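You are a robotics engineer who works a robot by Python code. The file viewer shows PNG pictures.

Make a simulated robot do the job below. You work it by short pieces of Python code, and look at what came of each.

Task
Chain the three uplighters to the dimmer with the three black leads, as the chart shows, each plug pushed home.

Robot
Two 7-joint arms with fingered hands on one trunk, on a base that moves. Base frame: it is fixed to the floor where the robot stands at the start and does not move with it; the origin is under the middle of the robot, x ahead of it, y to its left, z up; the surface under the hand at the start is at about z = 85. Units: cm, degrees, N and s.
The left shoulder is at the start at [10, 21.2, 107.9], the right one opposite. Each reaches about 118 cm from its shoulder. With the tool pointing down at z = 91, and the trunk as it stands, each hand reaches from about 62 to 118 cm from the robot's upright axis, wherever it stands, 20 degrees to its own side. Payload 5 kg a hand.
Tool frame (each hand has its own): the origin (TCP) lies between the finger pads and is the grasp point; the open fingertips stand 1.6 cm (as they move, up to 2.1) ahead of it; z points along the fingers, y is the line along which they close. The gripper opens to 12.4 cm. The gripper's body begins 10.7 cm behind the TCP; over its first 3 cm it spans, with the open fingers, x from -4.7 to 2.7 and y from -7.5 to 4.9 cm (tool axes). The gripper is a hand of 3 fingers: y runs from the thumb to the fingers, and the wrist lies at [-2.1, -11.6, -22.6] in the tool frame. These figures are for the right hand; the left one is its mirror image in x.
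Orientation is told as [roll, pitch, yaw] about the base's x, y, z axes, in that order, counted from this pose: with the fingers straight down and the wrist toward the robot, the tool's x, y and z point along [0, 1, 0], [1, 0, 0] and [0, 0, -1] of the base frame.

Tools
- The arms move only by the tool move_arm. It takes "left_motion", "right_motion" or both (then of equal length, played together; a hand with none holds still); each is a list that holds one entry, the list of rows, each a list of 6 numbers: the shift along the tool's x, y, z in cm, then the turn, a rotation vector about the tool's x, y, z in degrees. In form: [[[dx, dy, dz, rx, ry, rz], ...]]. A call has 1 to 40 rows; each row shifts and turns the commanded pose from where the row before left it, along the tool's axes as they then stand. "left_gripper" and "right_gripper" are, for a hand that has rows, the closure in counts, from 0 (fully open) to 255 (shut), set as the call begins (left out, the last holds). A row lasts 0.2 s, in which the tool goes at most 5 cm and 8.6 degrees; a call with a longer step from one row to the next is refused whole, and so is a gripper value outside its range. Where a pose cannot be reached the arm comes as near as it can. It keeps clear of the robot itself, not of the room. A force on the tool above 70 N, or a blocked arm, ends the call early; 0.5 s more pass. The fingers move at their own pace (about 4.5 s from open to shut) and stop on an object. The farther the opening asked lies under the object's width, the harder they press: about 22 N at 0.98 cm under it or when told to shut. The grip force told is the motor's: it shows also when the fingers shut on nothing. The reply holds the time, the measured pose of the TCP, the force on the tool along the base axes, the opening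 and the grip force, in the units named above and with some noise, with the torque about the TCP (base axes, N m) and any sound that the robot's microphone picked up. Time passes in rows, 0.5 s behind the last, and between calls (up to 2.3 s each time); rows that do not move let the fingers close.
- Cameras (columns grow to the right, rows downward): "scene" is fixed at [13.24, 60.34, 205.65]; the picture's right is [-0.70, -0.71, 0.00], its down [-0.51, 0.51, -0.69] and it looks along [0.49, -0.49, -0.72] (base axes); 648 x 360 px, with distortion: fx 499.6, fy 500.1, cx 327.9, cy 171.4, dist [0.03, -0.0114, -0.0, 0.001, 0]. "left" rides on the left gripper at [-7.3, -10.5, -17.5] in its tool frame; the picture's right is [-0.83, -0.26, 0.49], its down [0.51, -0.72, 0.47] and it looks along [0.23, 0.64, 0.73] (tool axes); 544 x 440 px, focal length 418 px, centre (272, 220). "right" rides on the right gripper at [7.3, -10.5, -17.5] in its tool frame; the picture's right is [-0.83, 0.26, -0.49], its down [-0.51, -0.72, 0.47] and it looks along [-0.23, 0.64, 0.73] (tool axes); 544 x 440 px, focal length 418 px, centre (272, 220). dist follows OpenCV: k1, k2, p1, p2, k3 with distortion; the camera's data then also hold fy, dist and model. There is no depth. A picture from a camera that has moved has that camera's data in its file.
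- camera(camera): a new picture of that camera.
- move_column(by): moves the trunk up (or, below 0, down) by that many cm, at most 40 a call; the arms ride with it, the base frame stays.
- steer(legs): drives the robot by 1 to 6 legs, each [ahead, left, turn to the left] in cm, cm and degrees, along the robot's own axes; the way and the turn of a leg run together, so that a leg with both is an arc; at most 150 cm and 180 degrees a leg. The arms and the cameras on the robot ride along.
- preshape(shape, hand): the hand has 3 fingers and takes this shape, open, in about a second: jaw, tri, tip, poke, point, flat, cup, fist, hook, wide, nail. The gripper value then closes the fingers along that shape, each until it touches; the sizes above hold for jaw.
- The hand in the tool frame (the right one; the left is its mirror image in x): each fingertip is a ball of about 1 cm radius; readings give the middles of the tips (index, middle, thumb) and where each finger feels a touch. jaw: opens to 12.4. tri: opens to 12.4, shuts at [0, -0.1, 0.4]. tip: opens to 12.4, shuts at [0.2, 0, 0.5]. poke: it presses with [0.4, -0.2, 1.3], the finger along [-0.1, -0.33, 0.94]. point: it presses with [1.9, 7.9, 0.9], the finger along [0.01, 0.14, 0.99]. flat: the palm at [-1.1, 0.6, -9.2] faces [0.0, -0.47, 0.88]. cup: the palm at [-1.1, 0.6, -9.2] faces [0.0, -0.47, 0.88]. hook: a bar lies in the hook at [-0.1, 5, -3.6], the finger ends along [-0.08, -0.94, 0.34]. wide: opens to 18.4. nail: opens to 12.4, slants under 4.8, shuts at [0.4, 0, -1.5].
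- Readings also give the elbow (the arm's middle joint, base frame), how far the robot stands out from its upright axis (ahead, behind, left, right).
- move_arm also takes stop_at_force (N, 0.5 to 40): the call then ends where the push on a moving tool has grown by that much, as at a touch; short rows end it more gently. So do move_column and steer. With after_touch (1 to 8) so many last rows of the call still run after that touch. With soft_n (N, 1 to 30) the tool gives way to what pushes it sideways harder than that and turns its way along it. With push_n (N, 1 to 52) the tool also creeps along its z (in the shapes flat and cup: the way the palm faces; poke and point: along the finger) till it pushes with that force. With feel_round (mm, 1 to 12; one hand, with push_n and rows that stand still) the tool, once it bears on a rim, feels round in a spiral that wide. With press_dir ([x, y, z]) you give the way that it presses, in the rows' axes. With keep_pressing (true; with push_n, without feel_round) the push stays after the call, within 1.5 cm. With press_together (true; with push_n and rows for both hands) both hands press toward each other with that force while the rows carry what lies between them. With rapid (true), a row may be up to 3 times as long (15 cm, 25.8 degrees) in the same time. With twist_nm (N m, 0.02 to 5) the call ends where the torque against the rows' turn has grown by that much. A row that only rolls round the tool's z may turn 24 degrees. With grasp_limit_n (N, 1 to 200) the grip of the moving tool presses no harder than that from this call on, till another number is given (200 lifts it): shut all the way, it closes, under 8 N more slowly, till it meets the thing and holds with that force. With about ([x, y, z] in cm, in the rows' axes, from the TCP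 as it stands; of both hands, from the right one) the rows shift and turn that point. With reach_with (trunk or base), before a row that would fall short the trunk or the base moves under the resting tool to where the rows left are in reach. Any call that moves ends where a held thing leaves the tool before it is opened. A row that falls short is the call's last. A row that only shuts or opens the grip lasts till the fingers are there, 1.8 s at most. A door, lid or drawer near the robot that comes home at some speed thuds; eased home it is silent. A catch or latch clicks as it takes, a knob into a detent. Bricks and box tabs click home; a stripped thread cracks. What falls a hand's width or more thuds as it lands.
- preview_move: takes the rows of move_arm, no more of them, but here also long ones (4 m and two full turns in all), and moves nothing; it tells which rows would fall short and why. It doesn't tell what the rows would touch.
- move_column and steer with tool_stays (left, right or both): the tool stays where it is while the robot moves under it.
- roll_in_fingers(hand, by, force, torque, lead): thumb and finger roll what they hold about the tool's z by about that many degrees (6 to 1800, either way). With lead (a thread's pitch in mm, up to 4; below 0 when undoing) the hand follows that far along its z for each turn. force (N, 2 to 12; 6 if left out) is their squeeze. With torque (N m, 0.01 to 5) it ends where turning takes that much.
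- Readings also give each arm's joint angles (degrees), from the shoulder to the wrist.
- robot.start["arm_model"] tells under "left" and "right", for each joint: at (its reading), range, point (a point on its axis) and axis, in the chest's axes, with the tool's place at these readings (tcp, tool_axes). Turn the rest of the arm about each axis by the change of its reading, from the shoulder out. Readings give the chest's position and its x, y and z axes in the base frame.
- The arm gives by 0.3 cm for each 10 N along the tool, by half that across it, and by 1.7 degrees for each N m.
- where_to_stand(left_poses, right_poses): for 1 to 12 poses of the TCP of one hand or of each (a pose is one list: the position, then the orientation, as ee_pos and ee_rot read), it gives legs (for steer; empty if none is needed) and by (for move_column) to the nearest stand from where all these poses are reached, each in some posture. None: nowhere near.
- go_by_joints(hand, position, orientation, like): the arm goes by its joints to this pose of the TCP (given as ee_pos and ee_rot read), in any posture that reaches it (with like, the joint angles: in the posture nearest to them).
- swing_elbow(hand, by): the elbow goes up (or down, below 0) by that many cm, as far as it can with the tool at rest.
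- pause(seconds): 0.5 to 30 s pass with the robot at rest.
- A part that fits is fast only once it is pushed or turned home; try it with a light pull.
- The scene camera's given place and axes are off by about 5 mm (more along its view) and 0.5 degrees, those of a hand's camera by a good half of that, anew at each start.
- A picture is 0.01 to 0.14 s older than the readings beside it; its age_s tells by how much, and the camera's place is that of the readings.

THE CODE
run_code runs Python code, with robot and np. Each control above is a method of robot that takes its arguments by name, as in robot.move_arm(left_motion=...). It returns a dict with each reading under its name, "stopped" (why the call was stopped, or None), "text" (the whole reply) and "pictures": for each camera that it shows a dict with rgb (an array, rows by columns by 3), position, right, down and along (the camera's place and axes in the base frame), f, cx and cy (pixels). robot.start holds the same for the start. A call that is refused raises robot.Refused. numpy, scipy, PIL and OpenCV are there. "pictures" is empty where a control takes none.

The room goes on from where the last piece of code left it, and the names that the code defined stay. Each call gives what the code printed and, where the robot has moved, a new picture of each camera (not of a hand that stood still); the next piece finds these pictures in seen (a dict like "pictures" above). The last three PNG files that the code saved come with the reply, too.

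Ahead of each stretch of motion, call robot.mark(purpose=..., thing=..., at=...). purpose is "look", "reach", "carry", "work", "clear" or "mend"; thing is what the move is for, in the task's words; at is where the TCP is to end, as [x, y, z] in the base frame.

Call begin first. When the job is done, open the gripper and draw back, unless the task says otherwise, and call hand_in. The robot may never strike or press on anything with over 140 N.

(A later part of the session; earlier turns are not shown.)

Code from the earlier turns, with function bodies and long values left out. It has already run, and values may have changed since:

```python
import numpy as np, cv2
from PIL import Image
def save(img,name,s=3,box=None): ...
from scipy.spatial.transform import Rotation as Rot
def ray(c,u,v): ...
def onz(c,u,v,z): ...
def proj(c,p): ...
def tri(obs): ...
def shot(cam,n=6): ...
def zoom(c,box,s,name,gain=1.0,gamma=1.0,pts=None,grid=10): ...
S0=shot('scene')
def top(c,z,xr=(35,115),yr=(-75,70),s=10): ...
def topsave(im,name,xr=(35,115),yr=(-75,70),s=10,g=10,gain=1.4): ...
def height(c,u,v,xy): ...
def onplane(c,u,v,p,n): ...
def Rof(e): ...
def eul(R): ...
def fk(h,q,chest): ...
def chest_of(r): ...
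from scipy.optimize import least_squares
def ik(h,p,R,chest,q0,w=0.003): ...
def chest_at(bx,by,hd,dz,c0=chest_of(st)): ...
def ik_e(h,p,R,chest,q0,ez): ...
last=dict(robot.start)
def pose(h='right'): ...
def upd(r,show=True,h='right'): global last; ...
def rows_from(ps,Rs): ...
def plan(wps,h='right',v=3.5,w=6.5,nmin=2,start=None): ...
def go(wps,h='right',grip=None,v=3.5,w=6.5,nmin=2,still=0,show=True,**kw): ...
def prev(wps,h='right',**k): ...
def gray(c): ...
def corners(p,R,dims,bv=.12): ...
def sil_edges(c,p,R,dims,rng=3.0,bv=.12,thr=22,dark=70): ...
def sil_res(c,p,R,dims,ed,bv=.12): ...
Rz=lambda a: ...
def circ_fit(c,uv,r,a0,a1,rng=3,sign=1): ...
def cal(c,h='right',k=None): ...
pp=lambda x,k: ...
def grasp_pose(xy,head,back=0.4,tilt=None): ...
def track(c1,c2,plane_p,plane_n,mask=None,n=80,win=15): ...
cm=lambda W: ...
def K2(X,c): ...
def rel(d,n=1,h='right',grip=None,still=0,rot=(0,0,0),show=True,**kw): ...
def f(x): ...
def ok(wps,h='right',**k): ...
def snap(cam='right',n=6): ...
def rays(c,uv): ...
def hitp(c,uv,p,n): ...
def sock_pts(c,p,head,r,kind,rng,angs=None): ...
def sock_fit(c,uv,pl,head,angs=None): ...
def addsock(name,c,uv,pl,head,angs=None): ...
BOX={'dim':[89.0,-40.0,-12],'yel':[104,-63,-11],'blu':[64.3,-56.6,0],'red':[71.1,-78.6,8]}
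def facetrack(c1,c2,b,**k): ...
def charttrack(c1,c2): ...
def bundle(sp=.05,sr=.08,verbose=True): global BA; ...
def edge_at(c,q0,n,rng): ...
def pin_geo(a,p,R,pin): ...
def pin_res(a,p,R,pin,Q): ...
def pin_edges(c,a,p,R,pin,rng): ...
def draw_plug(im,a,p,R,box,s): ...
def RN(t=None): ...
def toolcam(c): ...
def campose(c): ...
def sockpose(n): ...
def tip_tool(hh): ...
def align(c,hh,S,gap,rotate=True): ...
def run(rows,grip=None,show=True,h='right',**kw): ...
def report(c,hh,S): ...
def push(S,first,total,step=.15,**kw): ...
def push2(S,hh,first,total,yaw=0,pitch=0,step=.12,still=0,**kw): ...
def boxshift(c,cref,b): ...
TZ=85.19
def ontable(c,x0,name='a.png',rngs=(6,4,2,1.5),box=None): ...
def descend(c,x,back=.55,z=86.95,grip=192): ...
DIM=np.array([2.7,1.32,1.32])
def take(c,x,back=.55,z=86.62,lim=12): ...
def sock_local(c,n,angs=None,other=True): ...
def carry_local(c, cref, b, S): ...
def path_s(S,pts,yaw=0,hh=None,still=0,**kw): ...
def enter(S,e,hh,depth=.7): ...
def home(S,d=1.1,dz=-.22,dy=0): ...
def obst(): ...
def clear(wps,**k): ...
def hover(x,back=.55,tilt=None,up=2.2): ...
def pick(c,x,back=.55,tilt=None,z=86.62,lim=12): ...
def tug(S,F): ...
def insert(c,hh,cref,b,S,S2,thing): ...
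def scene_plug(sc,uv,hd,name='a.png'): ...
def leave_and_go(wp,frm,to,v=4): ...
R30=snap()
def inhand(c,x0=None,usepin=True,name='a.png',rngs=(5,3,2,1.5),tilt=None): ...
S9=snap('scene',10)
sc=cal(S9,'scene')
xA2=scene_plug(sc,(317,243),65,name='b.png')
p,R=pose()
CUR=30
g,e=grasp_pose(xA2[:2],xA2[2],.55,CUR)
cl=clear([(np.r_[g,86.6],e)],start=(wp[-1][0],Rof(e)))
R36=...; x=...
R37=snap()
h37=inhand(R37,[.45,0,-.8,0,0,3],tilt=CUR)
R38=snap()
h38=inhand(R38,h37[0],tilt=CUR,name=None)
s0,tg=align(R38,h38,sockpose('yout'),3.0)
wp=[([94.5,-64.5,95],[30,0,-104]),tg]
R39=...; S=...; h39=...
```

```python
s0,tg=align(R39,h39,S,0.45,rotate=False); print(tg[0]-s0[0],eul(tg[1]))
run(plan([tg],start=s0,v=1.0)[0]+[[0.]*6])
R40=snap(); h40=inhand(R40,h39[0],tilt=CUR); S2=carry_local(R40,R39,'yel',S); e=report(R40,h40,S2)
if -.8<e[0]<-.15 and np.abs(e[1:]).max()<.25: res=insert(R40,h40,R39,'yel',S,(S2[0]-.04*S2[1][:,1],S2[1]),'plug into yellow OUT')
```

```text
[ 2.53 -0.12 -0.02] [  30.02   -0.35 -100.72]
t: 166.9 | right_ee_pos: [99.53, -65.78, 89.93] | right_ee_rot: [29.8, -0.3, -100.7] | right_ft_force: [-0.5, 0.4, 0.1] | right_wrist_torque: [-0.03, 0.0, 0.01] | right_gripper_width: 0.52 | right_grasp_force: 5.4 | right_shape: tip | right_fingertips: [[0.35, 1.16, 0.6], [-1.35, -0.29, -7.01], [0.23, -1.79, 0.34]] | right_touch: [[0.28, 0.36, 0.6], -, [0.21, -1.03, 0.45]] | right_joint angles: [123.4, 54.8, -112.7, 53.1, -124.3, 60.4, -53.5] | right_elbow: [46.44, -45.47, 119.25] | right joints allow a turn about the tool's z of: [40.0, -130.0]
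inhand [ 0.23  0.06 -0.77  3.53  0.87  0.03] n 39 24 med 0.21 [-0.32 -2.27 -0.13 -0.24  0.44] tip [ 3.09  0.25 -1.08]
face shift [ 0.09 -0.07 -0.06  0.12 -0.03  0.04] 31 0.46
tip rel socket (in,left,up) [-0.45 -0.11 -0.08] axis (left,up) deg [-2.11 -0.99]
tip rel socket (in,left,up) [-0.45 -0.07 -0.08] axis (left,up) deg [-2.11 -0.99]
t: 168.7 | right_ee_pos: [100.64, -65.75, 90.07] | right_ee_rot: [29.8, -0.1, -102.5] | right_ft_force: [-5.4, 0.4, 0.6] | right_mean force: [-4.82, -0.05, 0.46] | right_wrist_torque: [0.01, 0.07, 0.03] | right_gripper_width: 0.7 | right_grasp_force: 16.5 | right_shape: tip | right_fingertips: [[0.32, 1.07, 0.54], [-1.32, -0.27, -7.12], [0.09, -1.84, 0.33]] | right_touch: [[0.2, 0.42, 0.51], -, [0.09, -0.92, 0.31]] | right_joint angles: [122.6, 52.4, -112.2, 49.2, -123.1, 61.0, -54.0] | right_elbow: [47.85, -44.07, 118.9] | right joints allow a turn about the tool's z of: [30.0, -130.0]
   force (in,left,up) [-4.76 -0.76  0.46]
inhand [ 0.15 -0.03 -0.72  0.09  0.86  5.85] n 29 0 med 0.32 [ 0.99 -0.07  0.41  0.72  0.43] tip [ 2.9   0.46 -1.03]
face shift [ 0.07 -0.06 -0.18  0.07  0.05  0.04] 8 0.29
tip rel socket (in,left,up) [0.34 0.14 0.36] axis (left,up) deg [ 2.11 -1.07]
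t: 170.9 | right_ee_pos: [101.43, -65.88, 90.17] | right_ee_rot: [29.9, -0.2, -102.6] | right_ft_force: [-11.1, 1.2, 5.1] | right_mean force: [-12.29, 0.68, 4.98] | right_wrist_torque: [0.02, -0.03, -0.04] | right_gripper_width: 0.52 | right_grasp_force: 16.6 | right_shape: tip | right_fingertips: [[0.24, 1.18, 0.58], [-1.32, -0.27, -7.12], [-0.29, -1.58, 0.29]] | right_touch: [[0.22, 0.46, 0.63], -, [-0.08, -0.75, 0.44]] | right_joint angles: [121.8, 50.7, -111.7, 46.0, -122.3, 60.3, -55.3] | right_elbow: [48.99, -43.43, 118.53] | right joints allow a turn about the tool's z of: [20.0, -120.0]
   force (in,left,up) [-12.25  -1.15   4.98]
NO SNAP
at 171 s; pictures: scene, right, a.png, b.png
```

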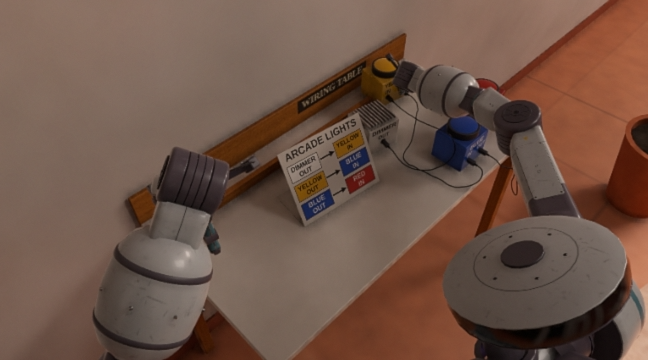

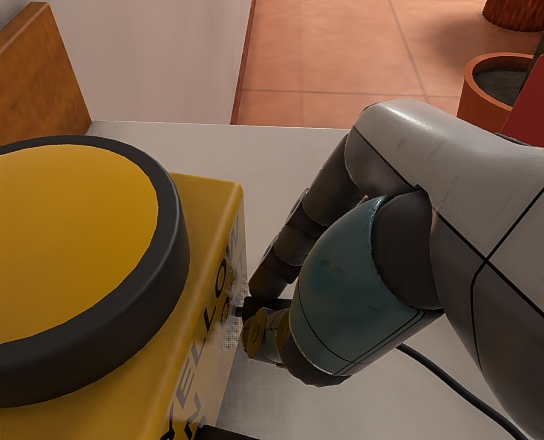

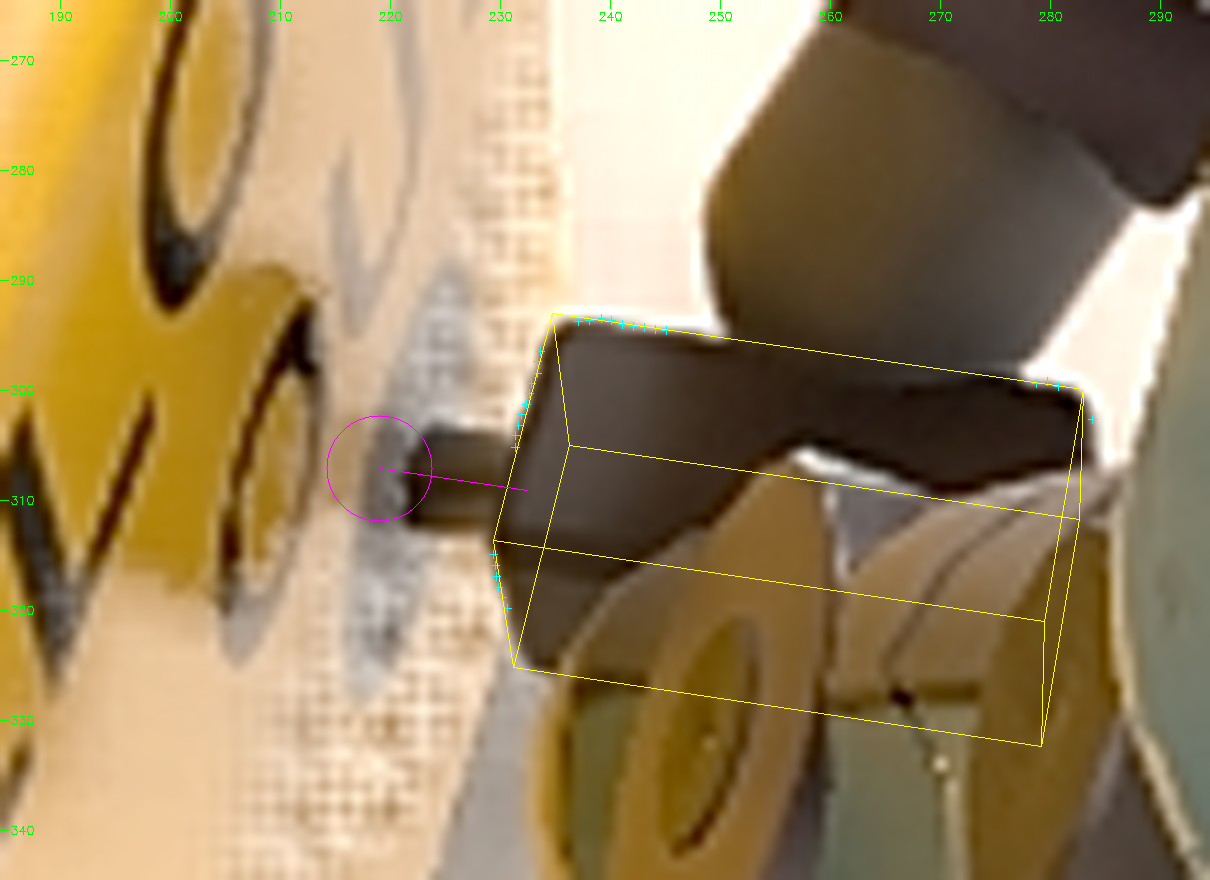

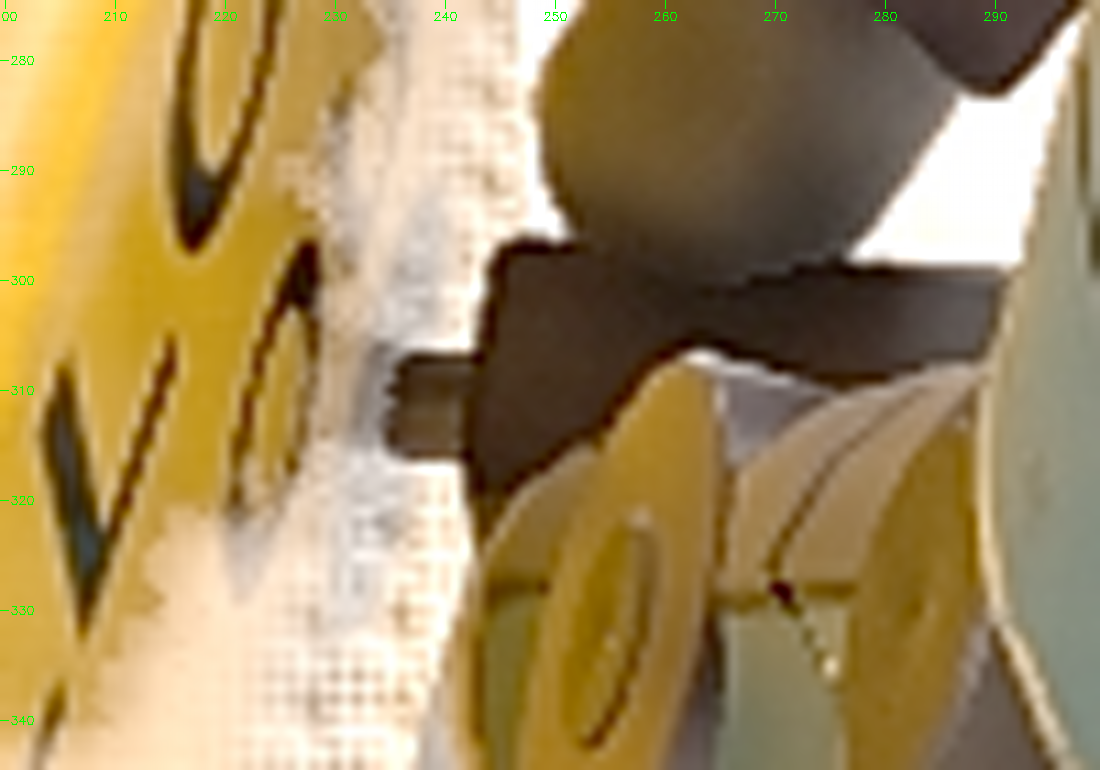

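```python
R41=snap(); h41=inhand(R41,[-.35,0,-.75,0,3,10],usepin=False,tilt=CUR,rngs=(4,2,1.5)); report(R41,h41,S2)
robot.mark(purpose='work',thing='plug into yellow OUT',at=[101.8,-65.8,90])
F=path_s(S2,[[0,0,-.03],[0,0,-.06],[0,0,-.08]],yaw=-5,hh=h41,still=2,grip=255,grasp_limit_n=20)
if 'snap' not in last['text']:
    R42=snap(); h42=inhand(R42,h41[0],usepin=False,tilt=CUR,rngs=(4,2,1.5),name='b.png'); report(R42,h42,S2)
    if abs(h42[0][5]-h41[0][5])<4:
        F=path_s(S2,[[.1*i,0,-.02*i] for i in range(1,5)],still=2)
R43=snap(); zoom(R43,(200,275,300,345),11,'c.png',2.2,.6);
```

```text
inhand [-0.24  0.01 -0.66  0.92 -0.16 11.01] n 23 0 med 0.4 [-0.93 -0.67 -0.4  -0.46 -0.08] tip [ 2.3   0.53 -1.05]
tip rel socket (in,left,up) [0.45 0.28 0.44] axis (left,up) deg [7.07 0.03]
t: 172.4 | right_ee_pos: [101.67, -65.8, 90.06] | right_ee_rot: [30.2, 0.1, -107.5] | right_ft_force: [-1.1, -1.2, 5.3] | right_mean force: [-3.45, -3.81, 7.1] | right_wrist_torque: [-0.04, -0.02, -0.01] | right_gripper_width: 0.02 | right_grasp_force: 0.1 | right_shape: tip | right_fingertips: [[0.37, 0.83, 0.49], [-1.33, -0.48, -5.96], [0.02, -1.14, 0.3]] | right_touch: [[0.19, 0.37, 1.01], -, [-0.09, -0.31, 0.96]] | right_joint angles: [121.2, 48.4, -111.4, 42.9, -121.7, 63.4, -52.3] | right_elbow: [50.52, -41.46, 117.8] | right joints allow a turn about the tool's z of: [20.0, -130.0]
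   force (in,left,up) [-2.85 -4.28  7.1 ]
inhand [-0.4  -0.08 -0.79 -0.25  0.   11.22] n 4 0 med 0.08 [ 0.   -0.1  -0.02 -0.    0.  ] tip [ 2.31  0.4  -1.03]
tip rel socket (in,left,up) [0.89 0.16 0.24] axis (left,up) deg [2.51 0.13]
t: 173.8 | right_ee_pos: [101.94, -65.79, 90.0] | right_ee_rot: [30.0, 0.1, -107.3] | right_ft_force: [-6.6, -0.6, 7.3] | right_mean force: [-7.3, -0.43, 7.01] | right_wrist_torque: [-0.02, 0.02, 0.0] | right_gripper_width: 0.03 | right_grasp_force: 5.1 | right_shape: tip | right_fingertips: [[0.37, 0.83, 0.49], [-1.34, -0.43, -6.17], [-0.1, -0.97, 0.28]] | right_touch: [[0.12, 0.4, 0.97], -, [-0.17, -0.29, 0.93]] | right_joint angles: [120.8, 47.7, -111.2, 41.5, -121.2, 63.1, -53.1] | right_elbow: [50.98, -41.36, 117.68] | right joints allow a turn about the tool's z of: [20.0, -130.0]
   force (in,left,up) [-7.16 -1.51  7.01]
at 174 s; pictures: scene, right, a.png, b.png, c.png
```

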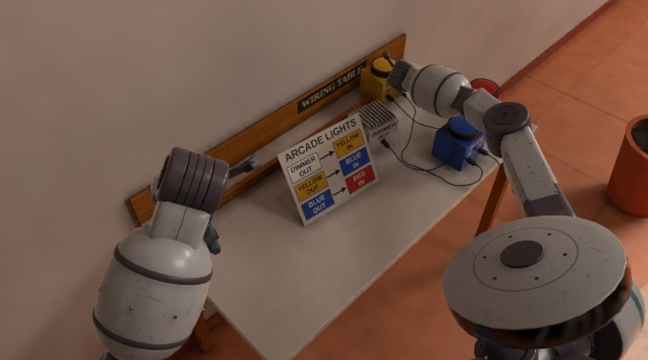

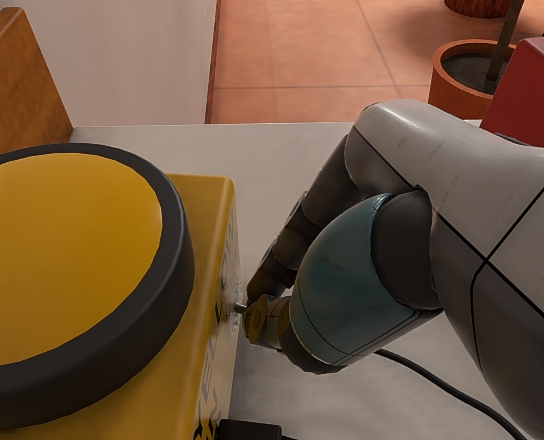

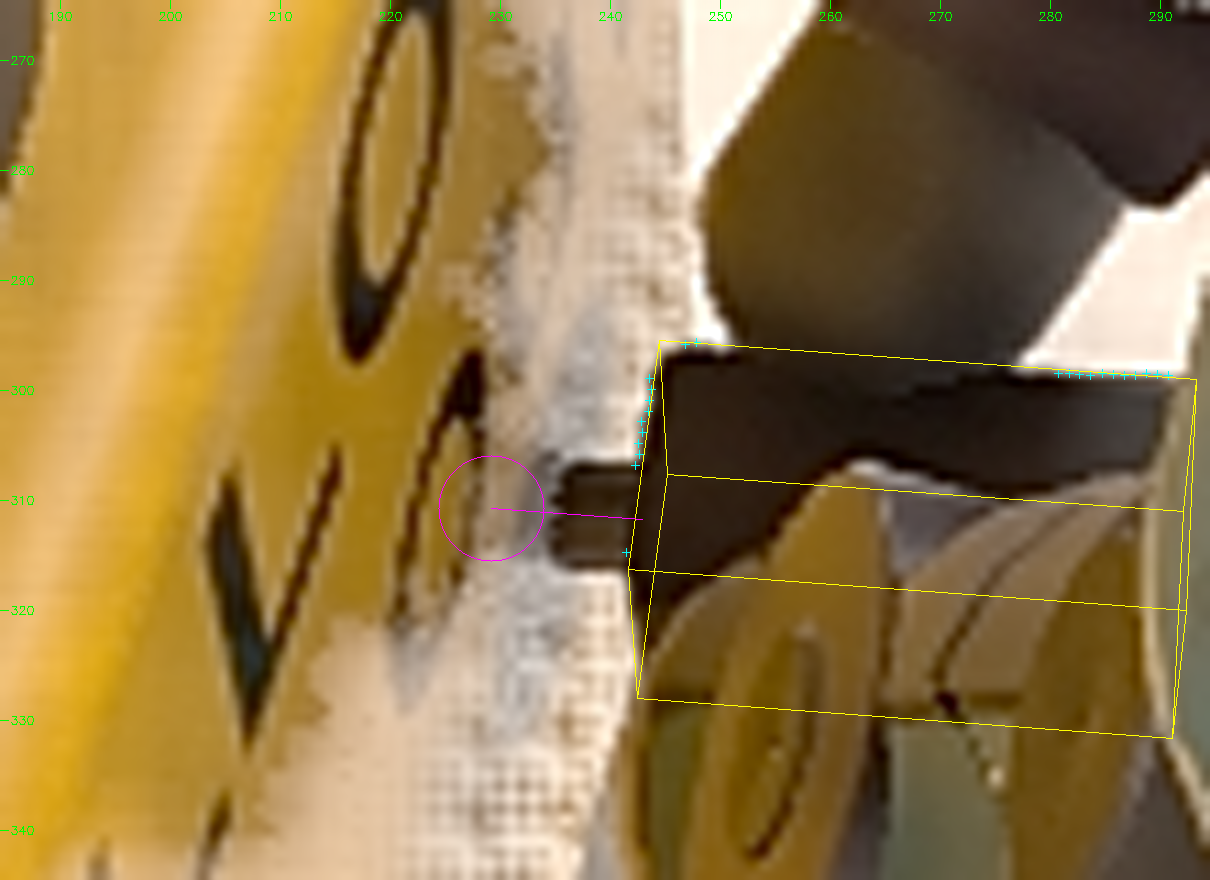

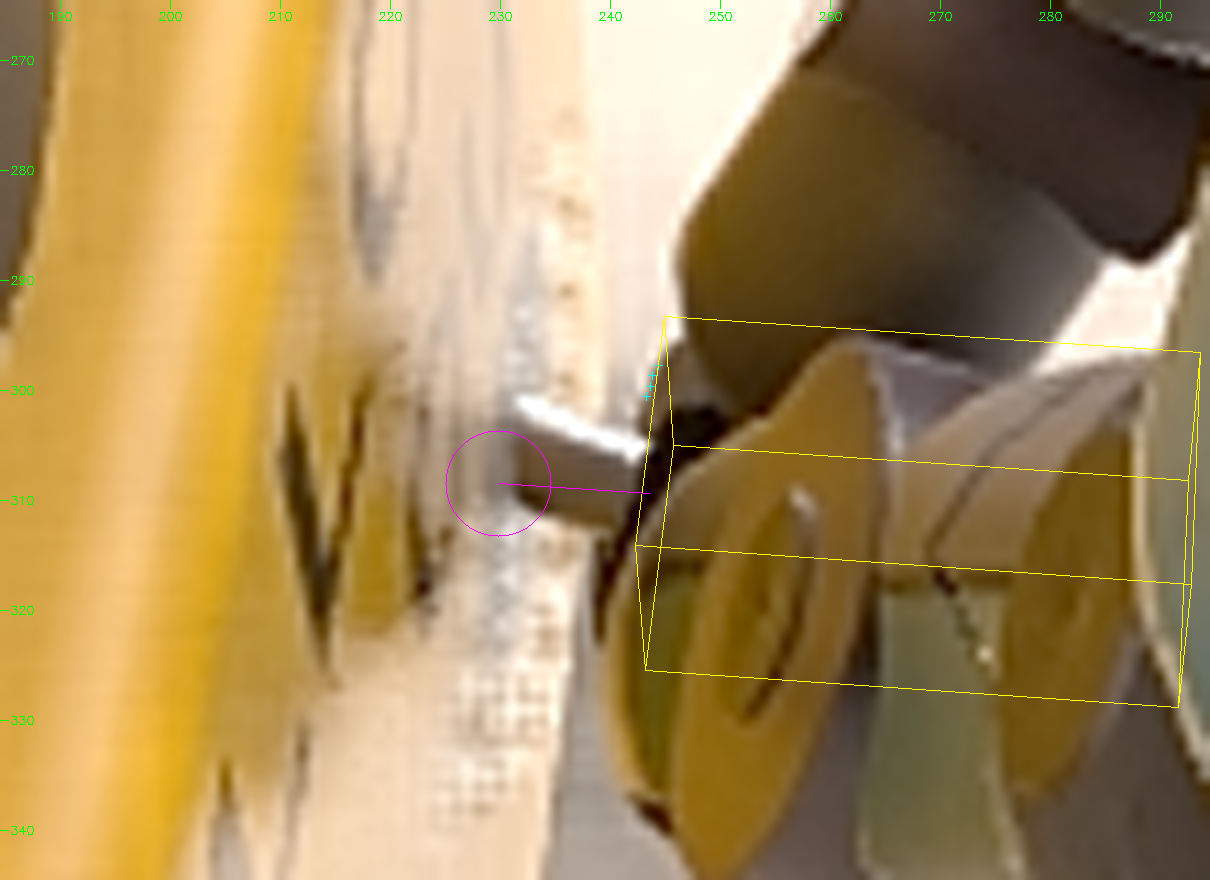

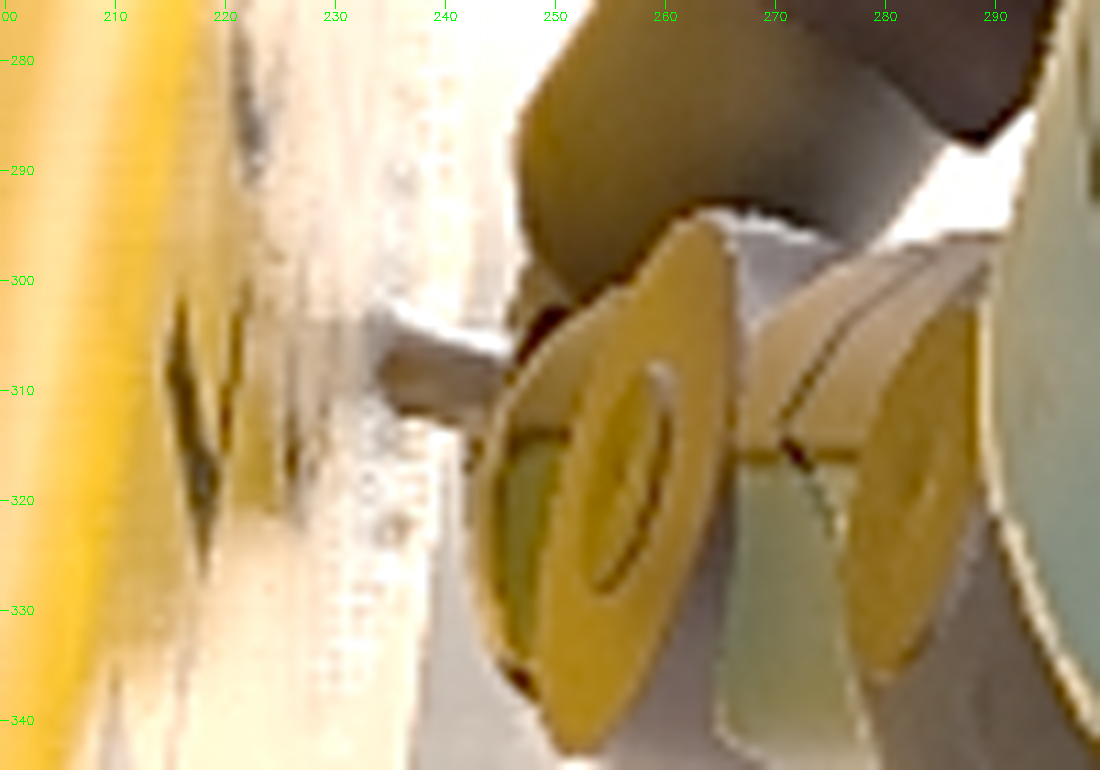

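```python
robot.mark(purpose='mend',thing='plug at yellow OUT',at=[100.2,-65.7,90.6])
F=path_s(S2,[[-.3,-.08,.45],[-.5,-.1,.7],[-.9,-.1,.9],[-1.5,-.15,.9],[-2.0,-.2,.9]],yaw=6,still=2,grip=192)
R44=snap(); zoom(R44,(170,260,310,380),9,'a.png',1.9,.7);
```

```text
t: 175.4 | right_ee_pos: [100.29, -65.47, 90.53] | right_ee_rot: [29.9, 0.0, -101.0] | right_ft_force: [-0.2, 0.3, -0.3] | right_mean force: [0.1, 0.11, -0.04] | right_wrist_torque: [-0.02, 0.03, 0.0] | right_gripper_width: 2.77 | right_grasp_force: 0.1 | right_shape: tip | right_fingertips: [[0.21, 2.49, 0.49], [-1.33, -0.41, -5.76], [0.03, -2.68, 0.33]] | right_joint angles: [123.1, 53.7, -111.7, 51.2, -123.6, 60.8, -54.7] | right_elbow: [47.03, -44.57, 119.03] | right joints allow a turn about the tool's z of: [30.0, -130.0]
   force (in,left,up) [ 0.08  0.12 -0.04]
at 175 s; pictures: scene, right, a.png
```

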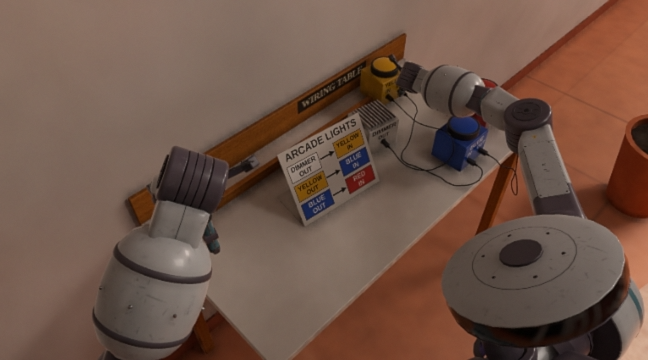

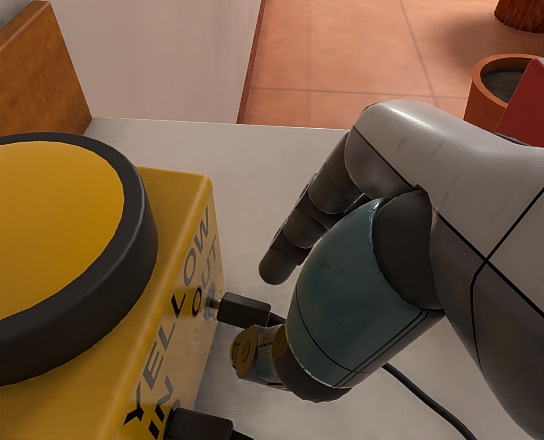

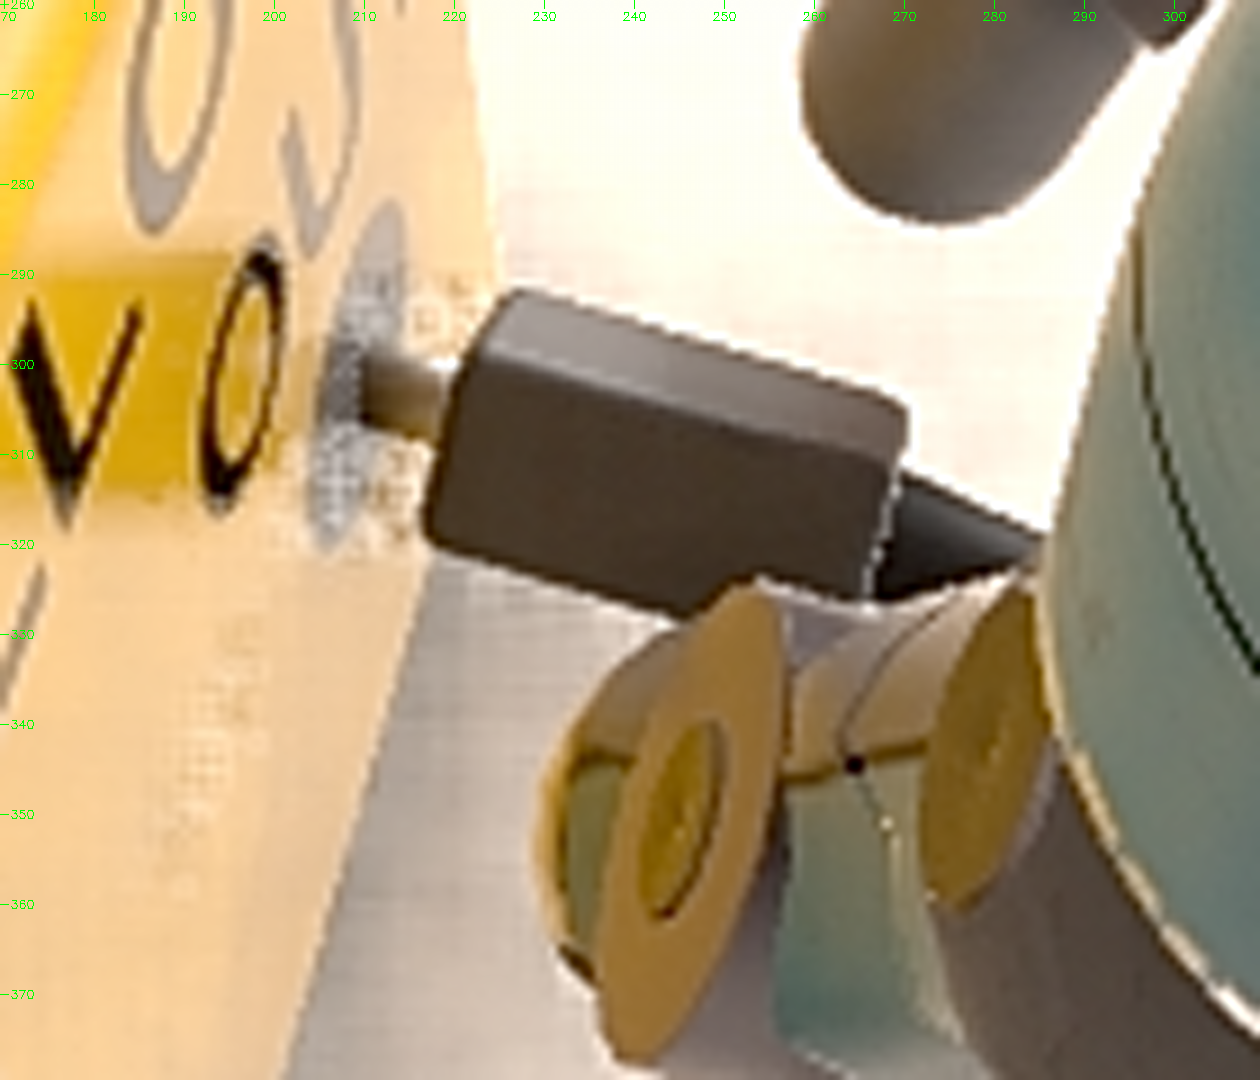

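```python
S3=carry_local(R44,R39,'yel',S); a=cal(R44); print(proj(a,S3[0]))
sp=onz(a,209.3,301.2,88.92); sR=S[1]
def PR(x):
    R=sR@Rot.from_euler('xyz',x[3:],degrees=True).as_matrix(); return sp+sR@np.r_[0,x[1],x[2]]-R[:,0]*(x[0]+DIM[0]/2),R
x=np.array([.65,0,0,40,0,0.]); th=proj(toolcam(R44),R44['tips'][2])
for rng in (5,3,2,1.5):
    ed=[e for e in sil_edges(a,*PR(x),DIM,rng=rng,thr=15,dark=110) if not(e[2][0]>243 and e[2][1]>310)]
    def f(x):
        p,R=PR(x); uv=proj(a,corners(p,R,DIM,.035)); t=uv[3]-uv[7]; t/=np.linalg.norm(t); n=np.array([t[1],-t[0]])
        return np.r_[sil_res(a,p,R,DIM,ed)/.5,(np.array([[224,299.3],[262,309]])-uv[7])@n/.5,x[1:3]/.06,x[4]/5]
    s=least_squares(f,x,loss='soft_l1'); x=s.x
print(x,len(ed),np.median(abs(s.fun))); pp_,RR=PR(x); print(pp_,campose(R44)[0])
box=np.array([190,275,300,345]); im=zoom(R44,box,11,'a.png',1.8,.7,pts=[e[2] for e in ed]); draw_plug(im,a,pp_,RR,box,11); Image.fromarray(im).save('a.png')
```

```text
face shift [ 0.59 -0.25 -0.04  0.19 -0.1   1.94] 10 0.65
[211.67 301.91]
[ 0.7   0.04  0.04 37.15 -4.27 -2.91] 97 0.03448686665713918
[101.74 -66.03  88.81] [100.37 -65.76  90.52]
at 175 s; pictures: a.png
```

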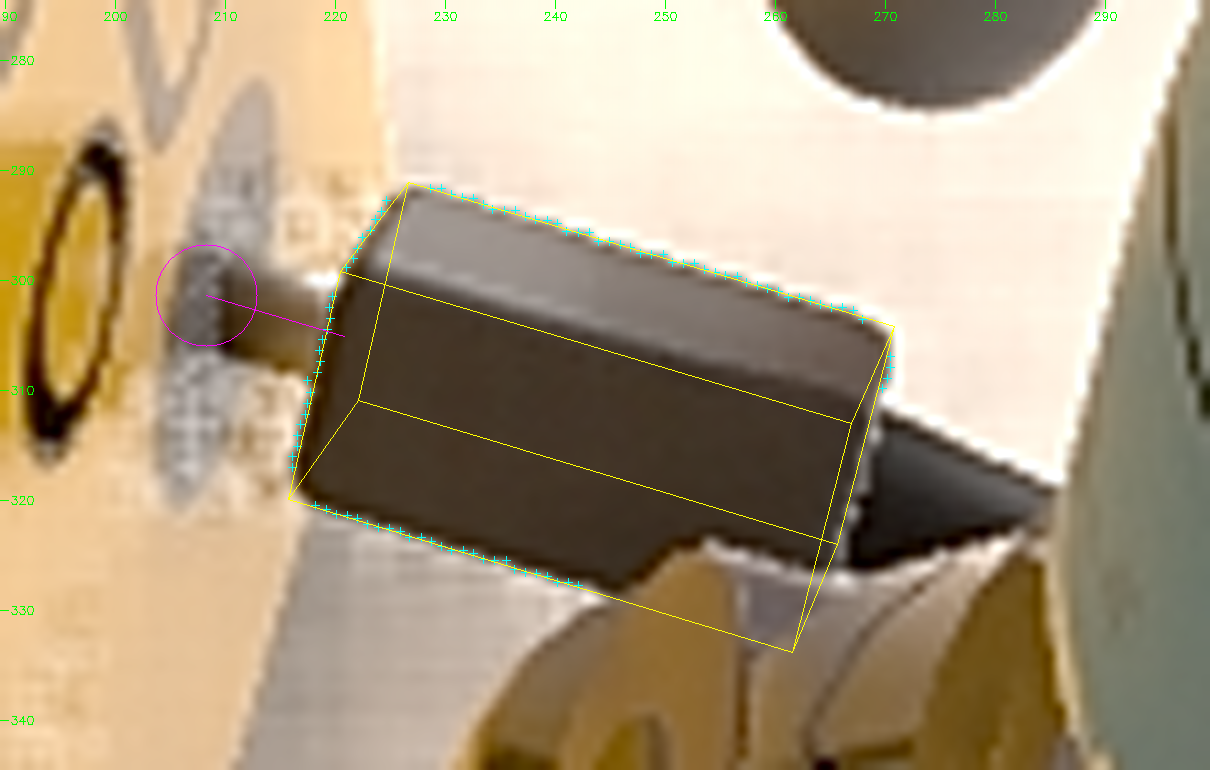

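```python
def base_edge(c,uv0,uv1):
    uv0,uv1=np.array(uv0,float),np.array(uv1,float); t=(uv1-uv0)/np.linalg.norm(uv1-uv0); n=np.array([t[1],-t[0]])
    Q=np.array([q for q in (edge_at(c,uv0+(uv1-uv0)*s,n,2.5) for s in np.linspace(0,1,60)) if q is not None]); W=hitp(cal(c),Q,np.array([0,0,TZ]),np.array([0,0,1.]))
    k=np.polyfit(W[:,1]+63,W[:,0],1); print('heading',-np.degrees(np.arctan(k[0])),'x at y=-63',k[1],W[[0,-1],1]); return -np.degrees(np.arctan(k[0]))
base_edge(R30,(155,364),(213,219)); base_edge(R39,(136,407),(186,293)); hd=base_edge(R44,(194.5,405),(216,325))
S11=snap('scene',10)
i1=zoom(S0,(350,48,420,115),10,'a.png',1.6,.8);i2=zoom(S11,(350,48,420,115),10,'a.png',1.6,.8); Image.fromarray(np.hstack([i1,i2])).save('a.png')
zoom(R44,(100,370,280,440),8,'b.png',1.8,.7);
```

```text
heading -8.649410225289209 x at y=-63 103.70824885219658 [-57.05 -68.62]
heading -8.625910167321827 x at y=-63 103.59600010800789 [-61.32 -68.73]
heading -5.56039986204998 x at y=-63 104.12014562858458 [-61.99 -66.93]
at 175 s; pictures: a.png, b.png
```

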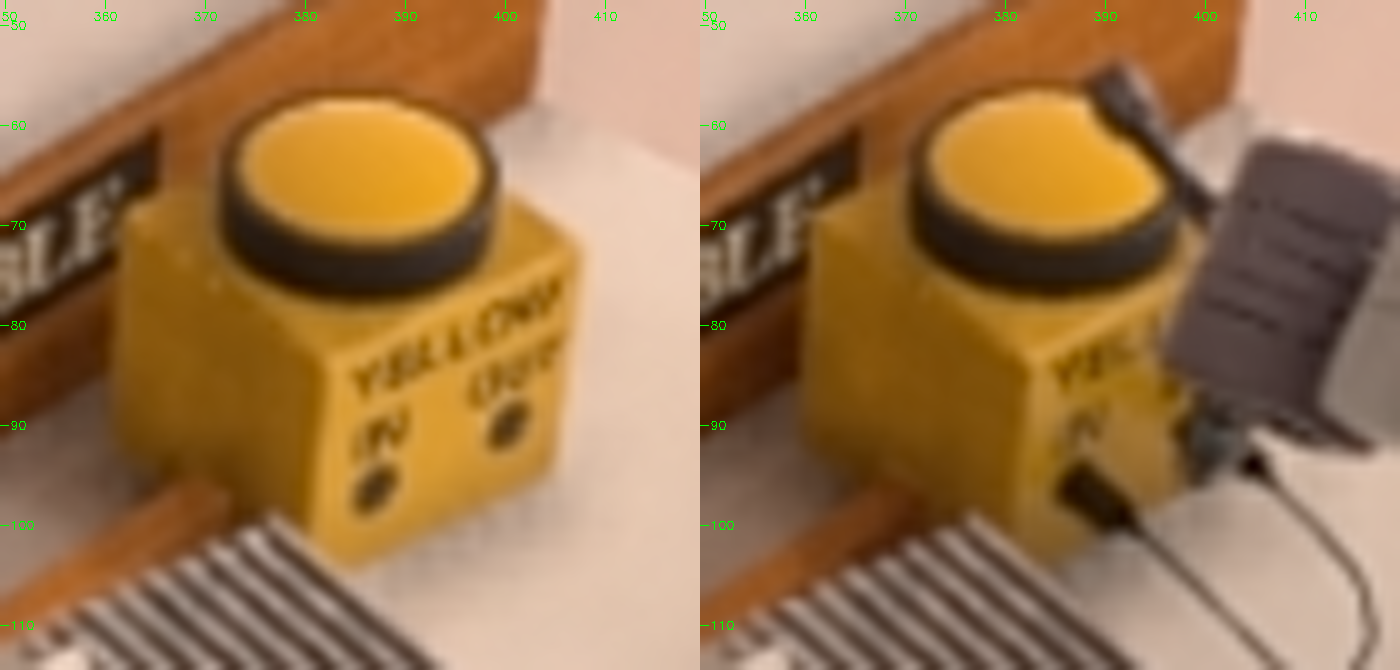

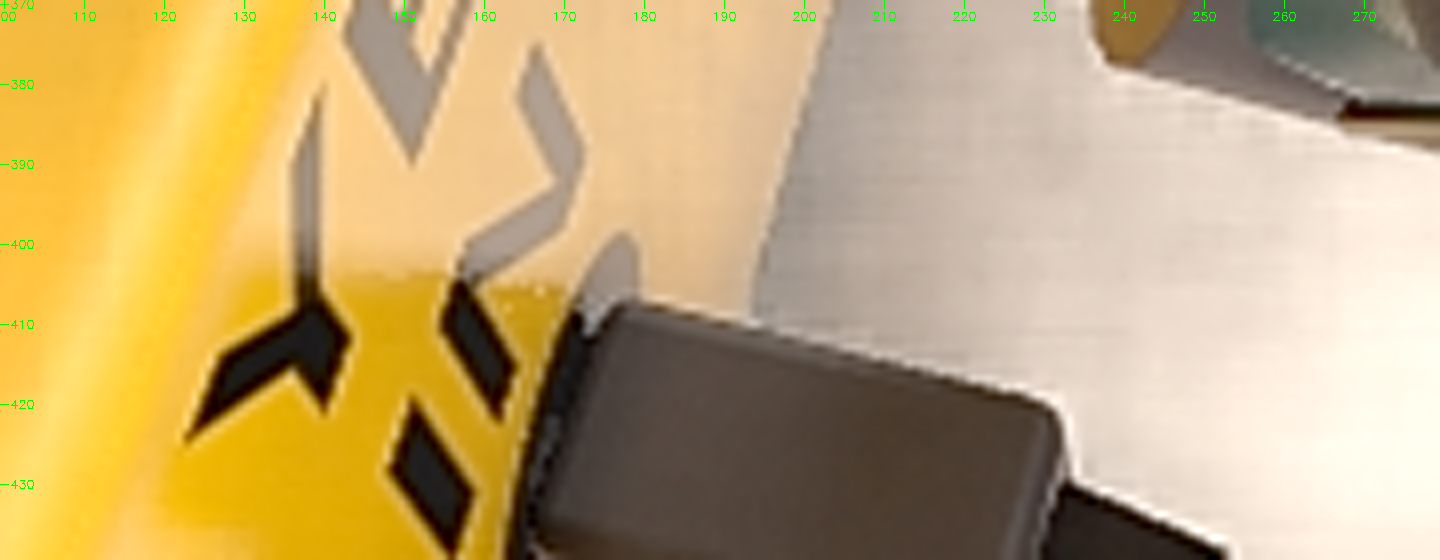

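```python
for c,uv in ((R40,None),(R41,(235.3,310.5)),(R42,(231,305)),(R43,(234.3,306.5)),(R44,(209.3,301.2))):
    print(proj(cal(c),S2[0]), None if uv is None else S2[1].T@(onz(cal(c),*uv,88.9)-S2[0]))
for c,n in ((R41,'a.png'),(R42,'b.png')):
    R=Rz(-8.63); b=np.array([103.65,-63,TZ]); pts=[b+R[:,1]*t for t in np.arange(-6,3,1.)]+[b+R[:,1]*t+[0,0,10.8] for t in np.arange(-6,3,1.)]
    zoom(c,(120,150,300,440),4,n,1.6,.8,pts=proj(cal(c),pts),grid=20)
zoom(R40,(120,150,300,440),4,'c.png',1.6,.8,pts=proj(cal(R40),pts),grid=20);
```

```text
[203.92 302.01] None
[234.08 311.42] [-0.06 -0.04  0.06]
[241.85 309.38] [ 0.63 -0.16  0.06]
[245.56 308.89] [ 0.63 -0.04  0.06]
[219.23 306.55] [ 0.63 -0.17  0.06]
at 175 s; pictures: a.png, b.png, c.png
```

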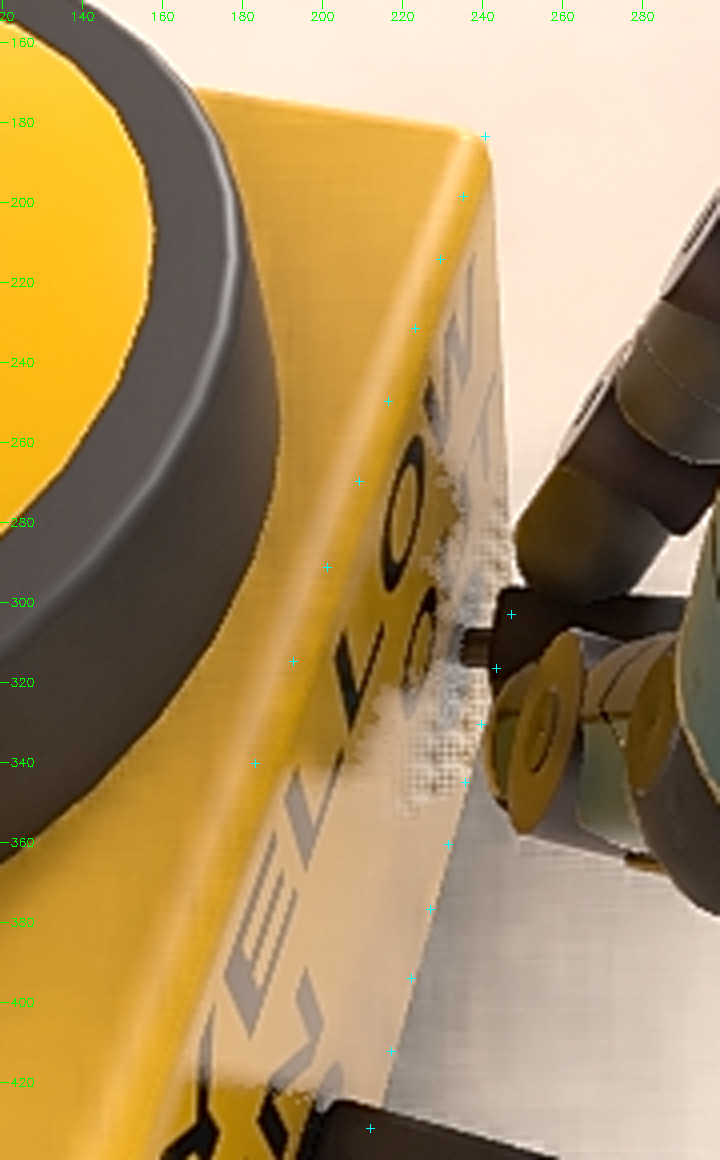

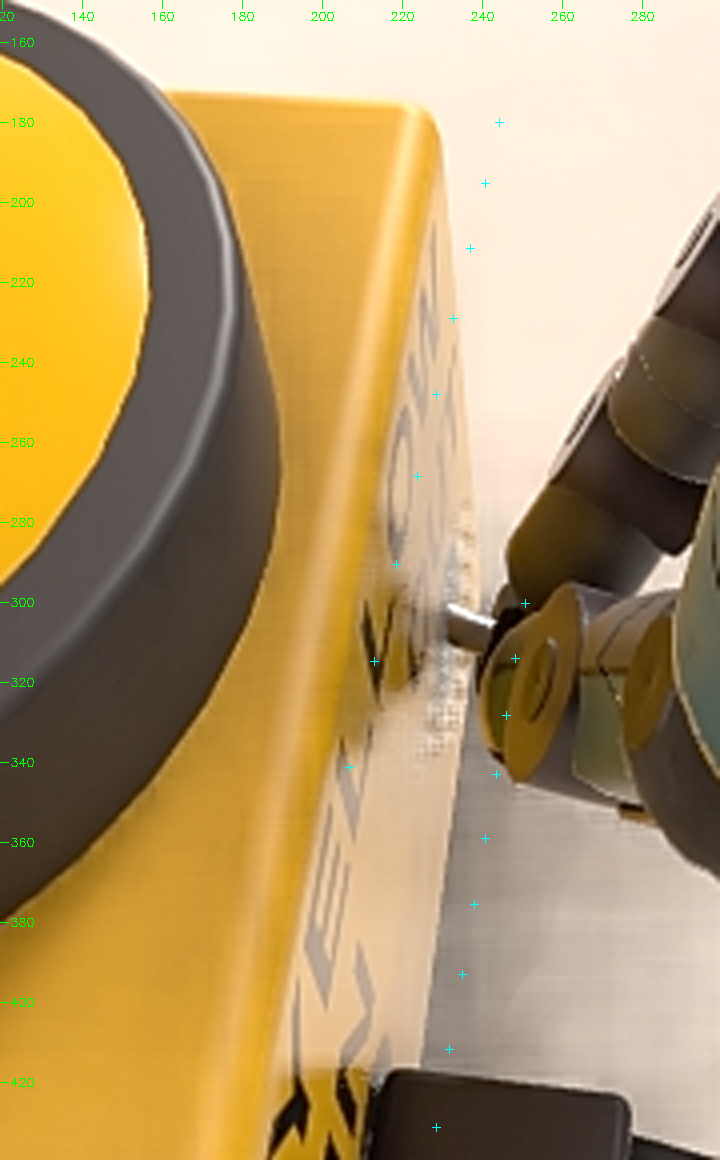

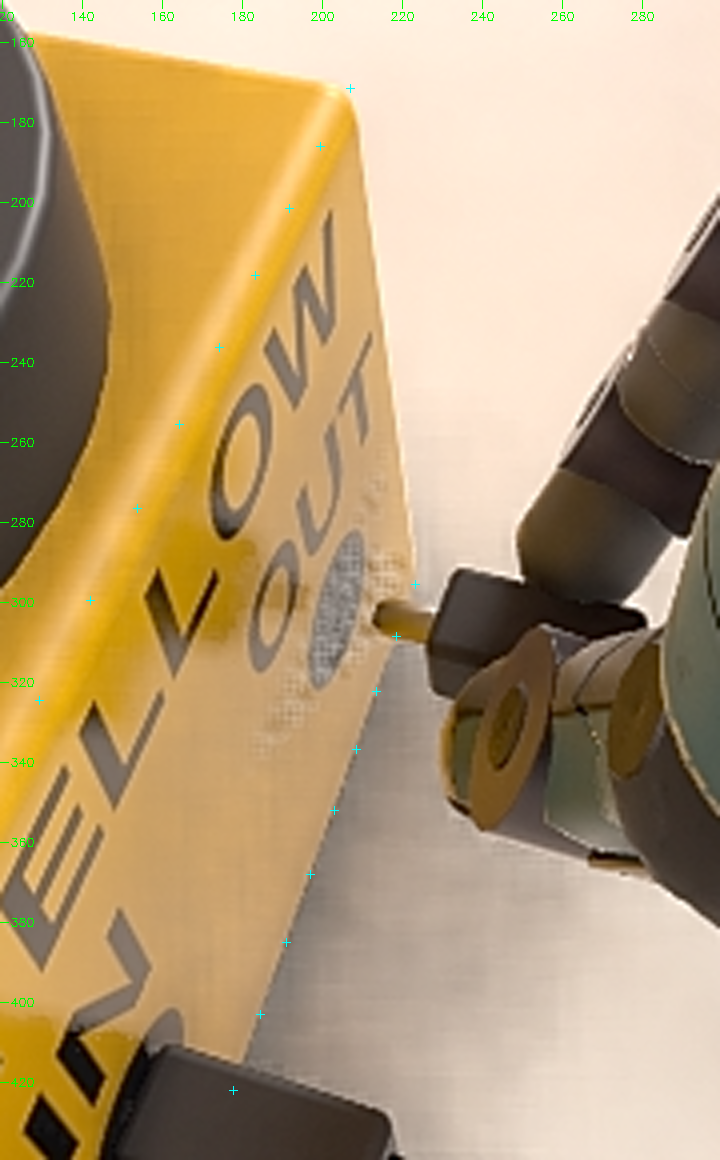

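```python
SN=(sp,Rz(hd)); c_=sp+SN[1][:,1]*3.3; BOX['yel']=[c_[0],c_[1],hd]
Rg=Rot.from_rotvec(np.radians(-6)*SN[1][:,0]).as_matrix()@Rof([31,0,-100])
MID=np.array([.2,-.1,.42]); pg=pp_-.55*RR[:,0]-[0,0,.08]-Rg@MID; s0=campose(R44); print(pg,pg-s0[0],eul(Rg))
clear([(pg,Rg)],start=s0)
robot.mark(purpose='mend',thing='plug at yellow OUT',at=pg.tolist())
run(plan([(pg,Rg)],start=s0,v=.5)[0],grip=183)
R45=snap(); zoom(R45,(190,255,300,360),10,'a.png',1.9,.7)
if np.linalg.norm(last['right_ft_force'])<2:
    run([[0.]*6]*3,grip=255,grasp_limit_n=12)
    R46=snap(); zoom(R46,(190,255,300,360),10,'b.png',1.9,.7);
```

```text
[100.81 -65.92  88.95] [ 0.44 -0.17 -1.57] [  31.47   -5.98 -100.02]
clearance {'dim': (3.6, 3, 11), 'dimtop': (2.9, 3, 11), 'yel': (1.3, 3, 5), 'yeltop': (3.4, 0, 5)}
t: 176.9 | right_ee_pos: [100.69, -65.72, 89.0] | right_ee_rot: [31.5, -6.0, -100.4] | right_ft_force: [0.7, -0.5, 0.2] | right_wrist_torque: [-0.02, 0.0, -0.04] | right_gripper_width: 3.15 | right_grasp_force: 0.1 | right_shape: tip | right_fingertips: [[0.11, 2.63, 0.59], [-1.33, -0.41, -5.76], [0.02, -2.82, 0.44]] | right_joint angles: [121.8, 52.8, -114.0, 52.1, -130.6, 60.0, -49.1] | right_elbow: [47.56, -44.12, 118.12] | right joints allow a turn about the tool's z of: [40.0, -130.0]
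t: 178.8 | right_ee_pos: [100.67, -65.75, 89.02] | right_ee_rot: [31.5, -5.9, -100.5] | right_ft_force: [0.1, -1.5, 0.4] | right_mean force: [-0.25, -0.55, 0.19] | right_wrist_torque: [0.04, -0.01, -0.03] | right_gripper_width: 1.34 | right_grasp_force: 11.9 | right_shape: tip | right_fingertips: [[0.19, 1.5, 0.51], [-1.2, -0.41, -6.89], [-0.02, -1.9, 0.34]] | right_touch: [[0.25, 0.91, 0.54], -, [-0.03, -1.06, 0.25]] | right_joint angles: [121.8, 52.8, -114.0, 52.1, -130.6, 60.0, -49.1] | right_elbow: [47.71, -44.19, 118.16] | right joints allow a turn about the tool's z of: [40.0, -130.0]
at 179 s; pictures: scene, right, a.png, b.png
```

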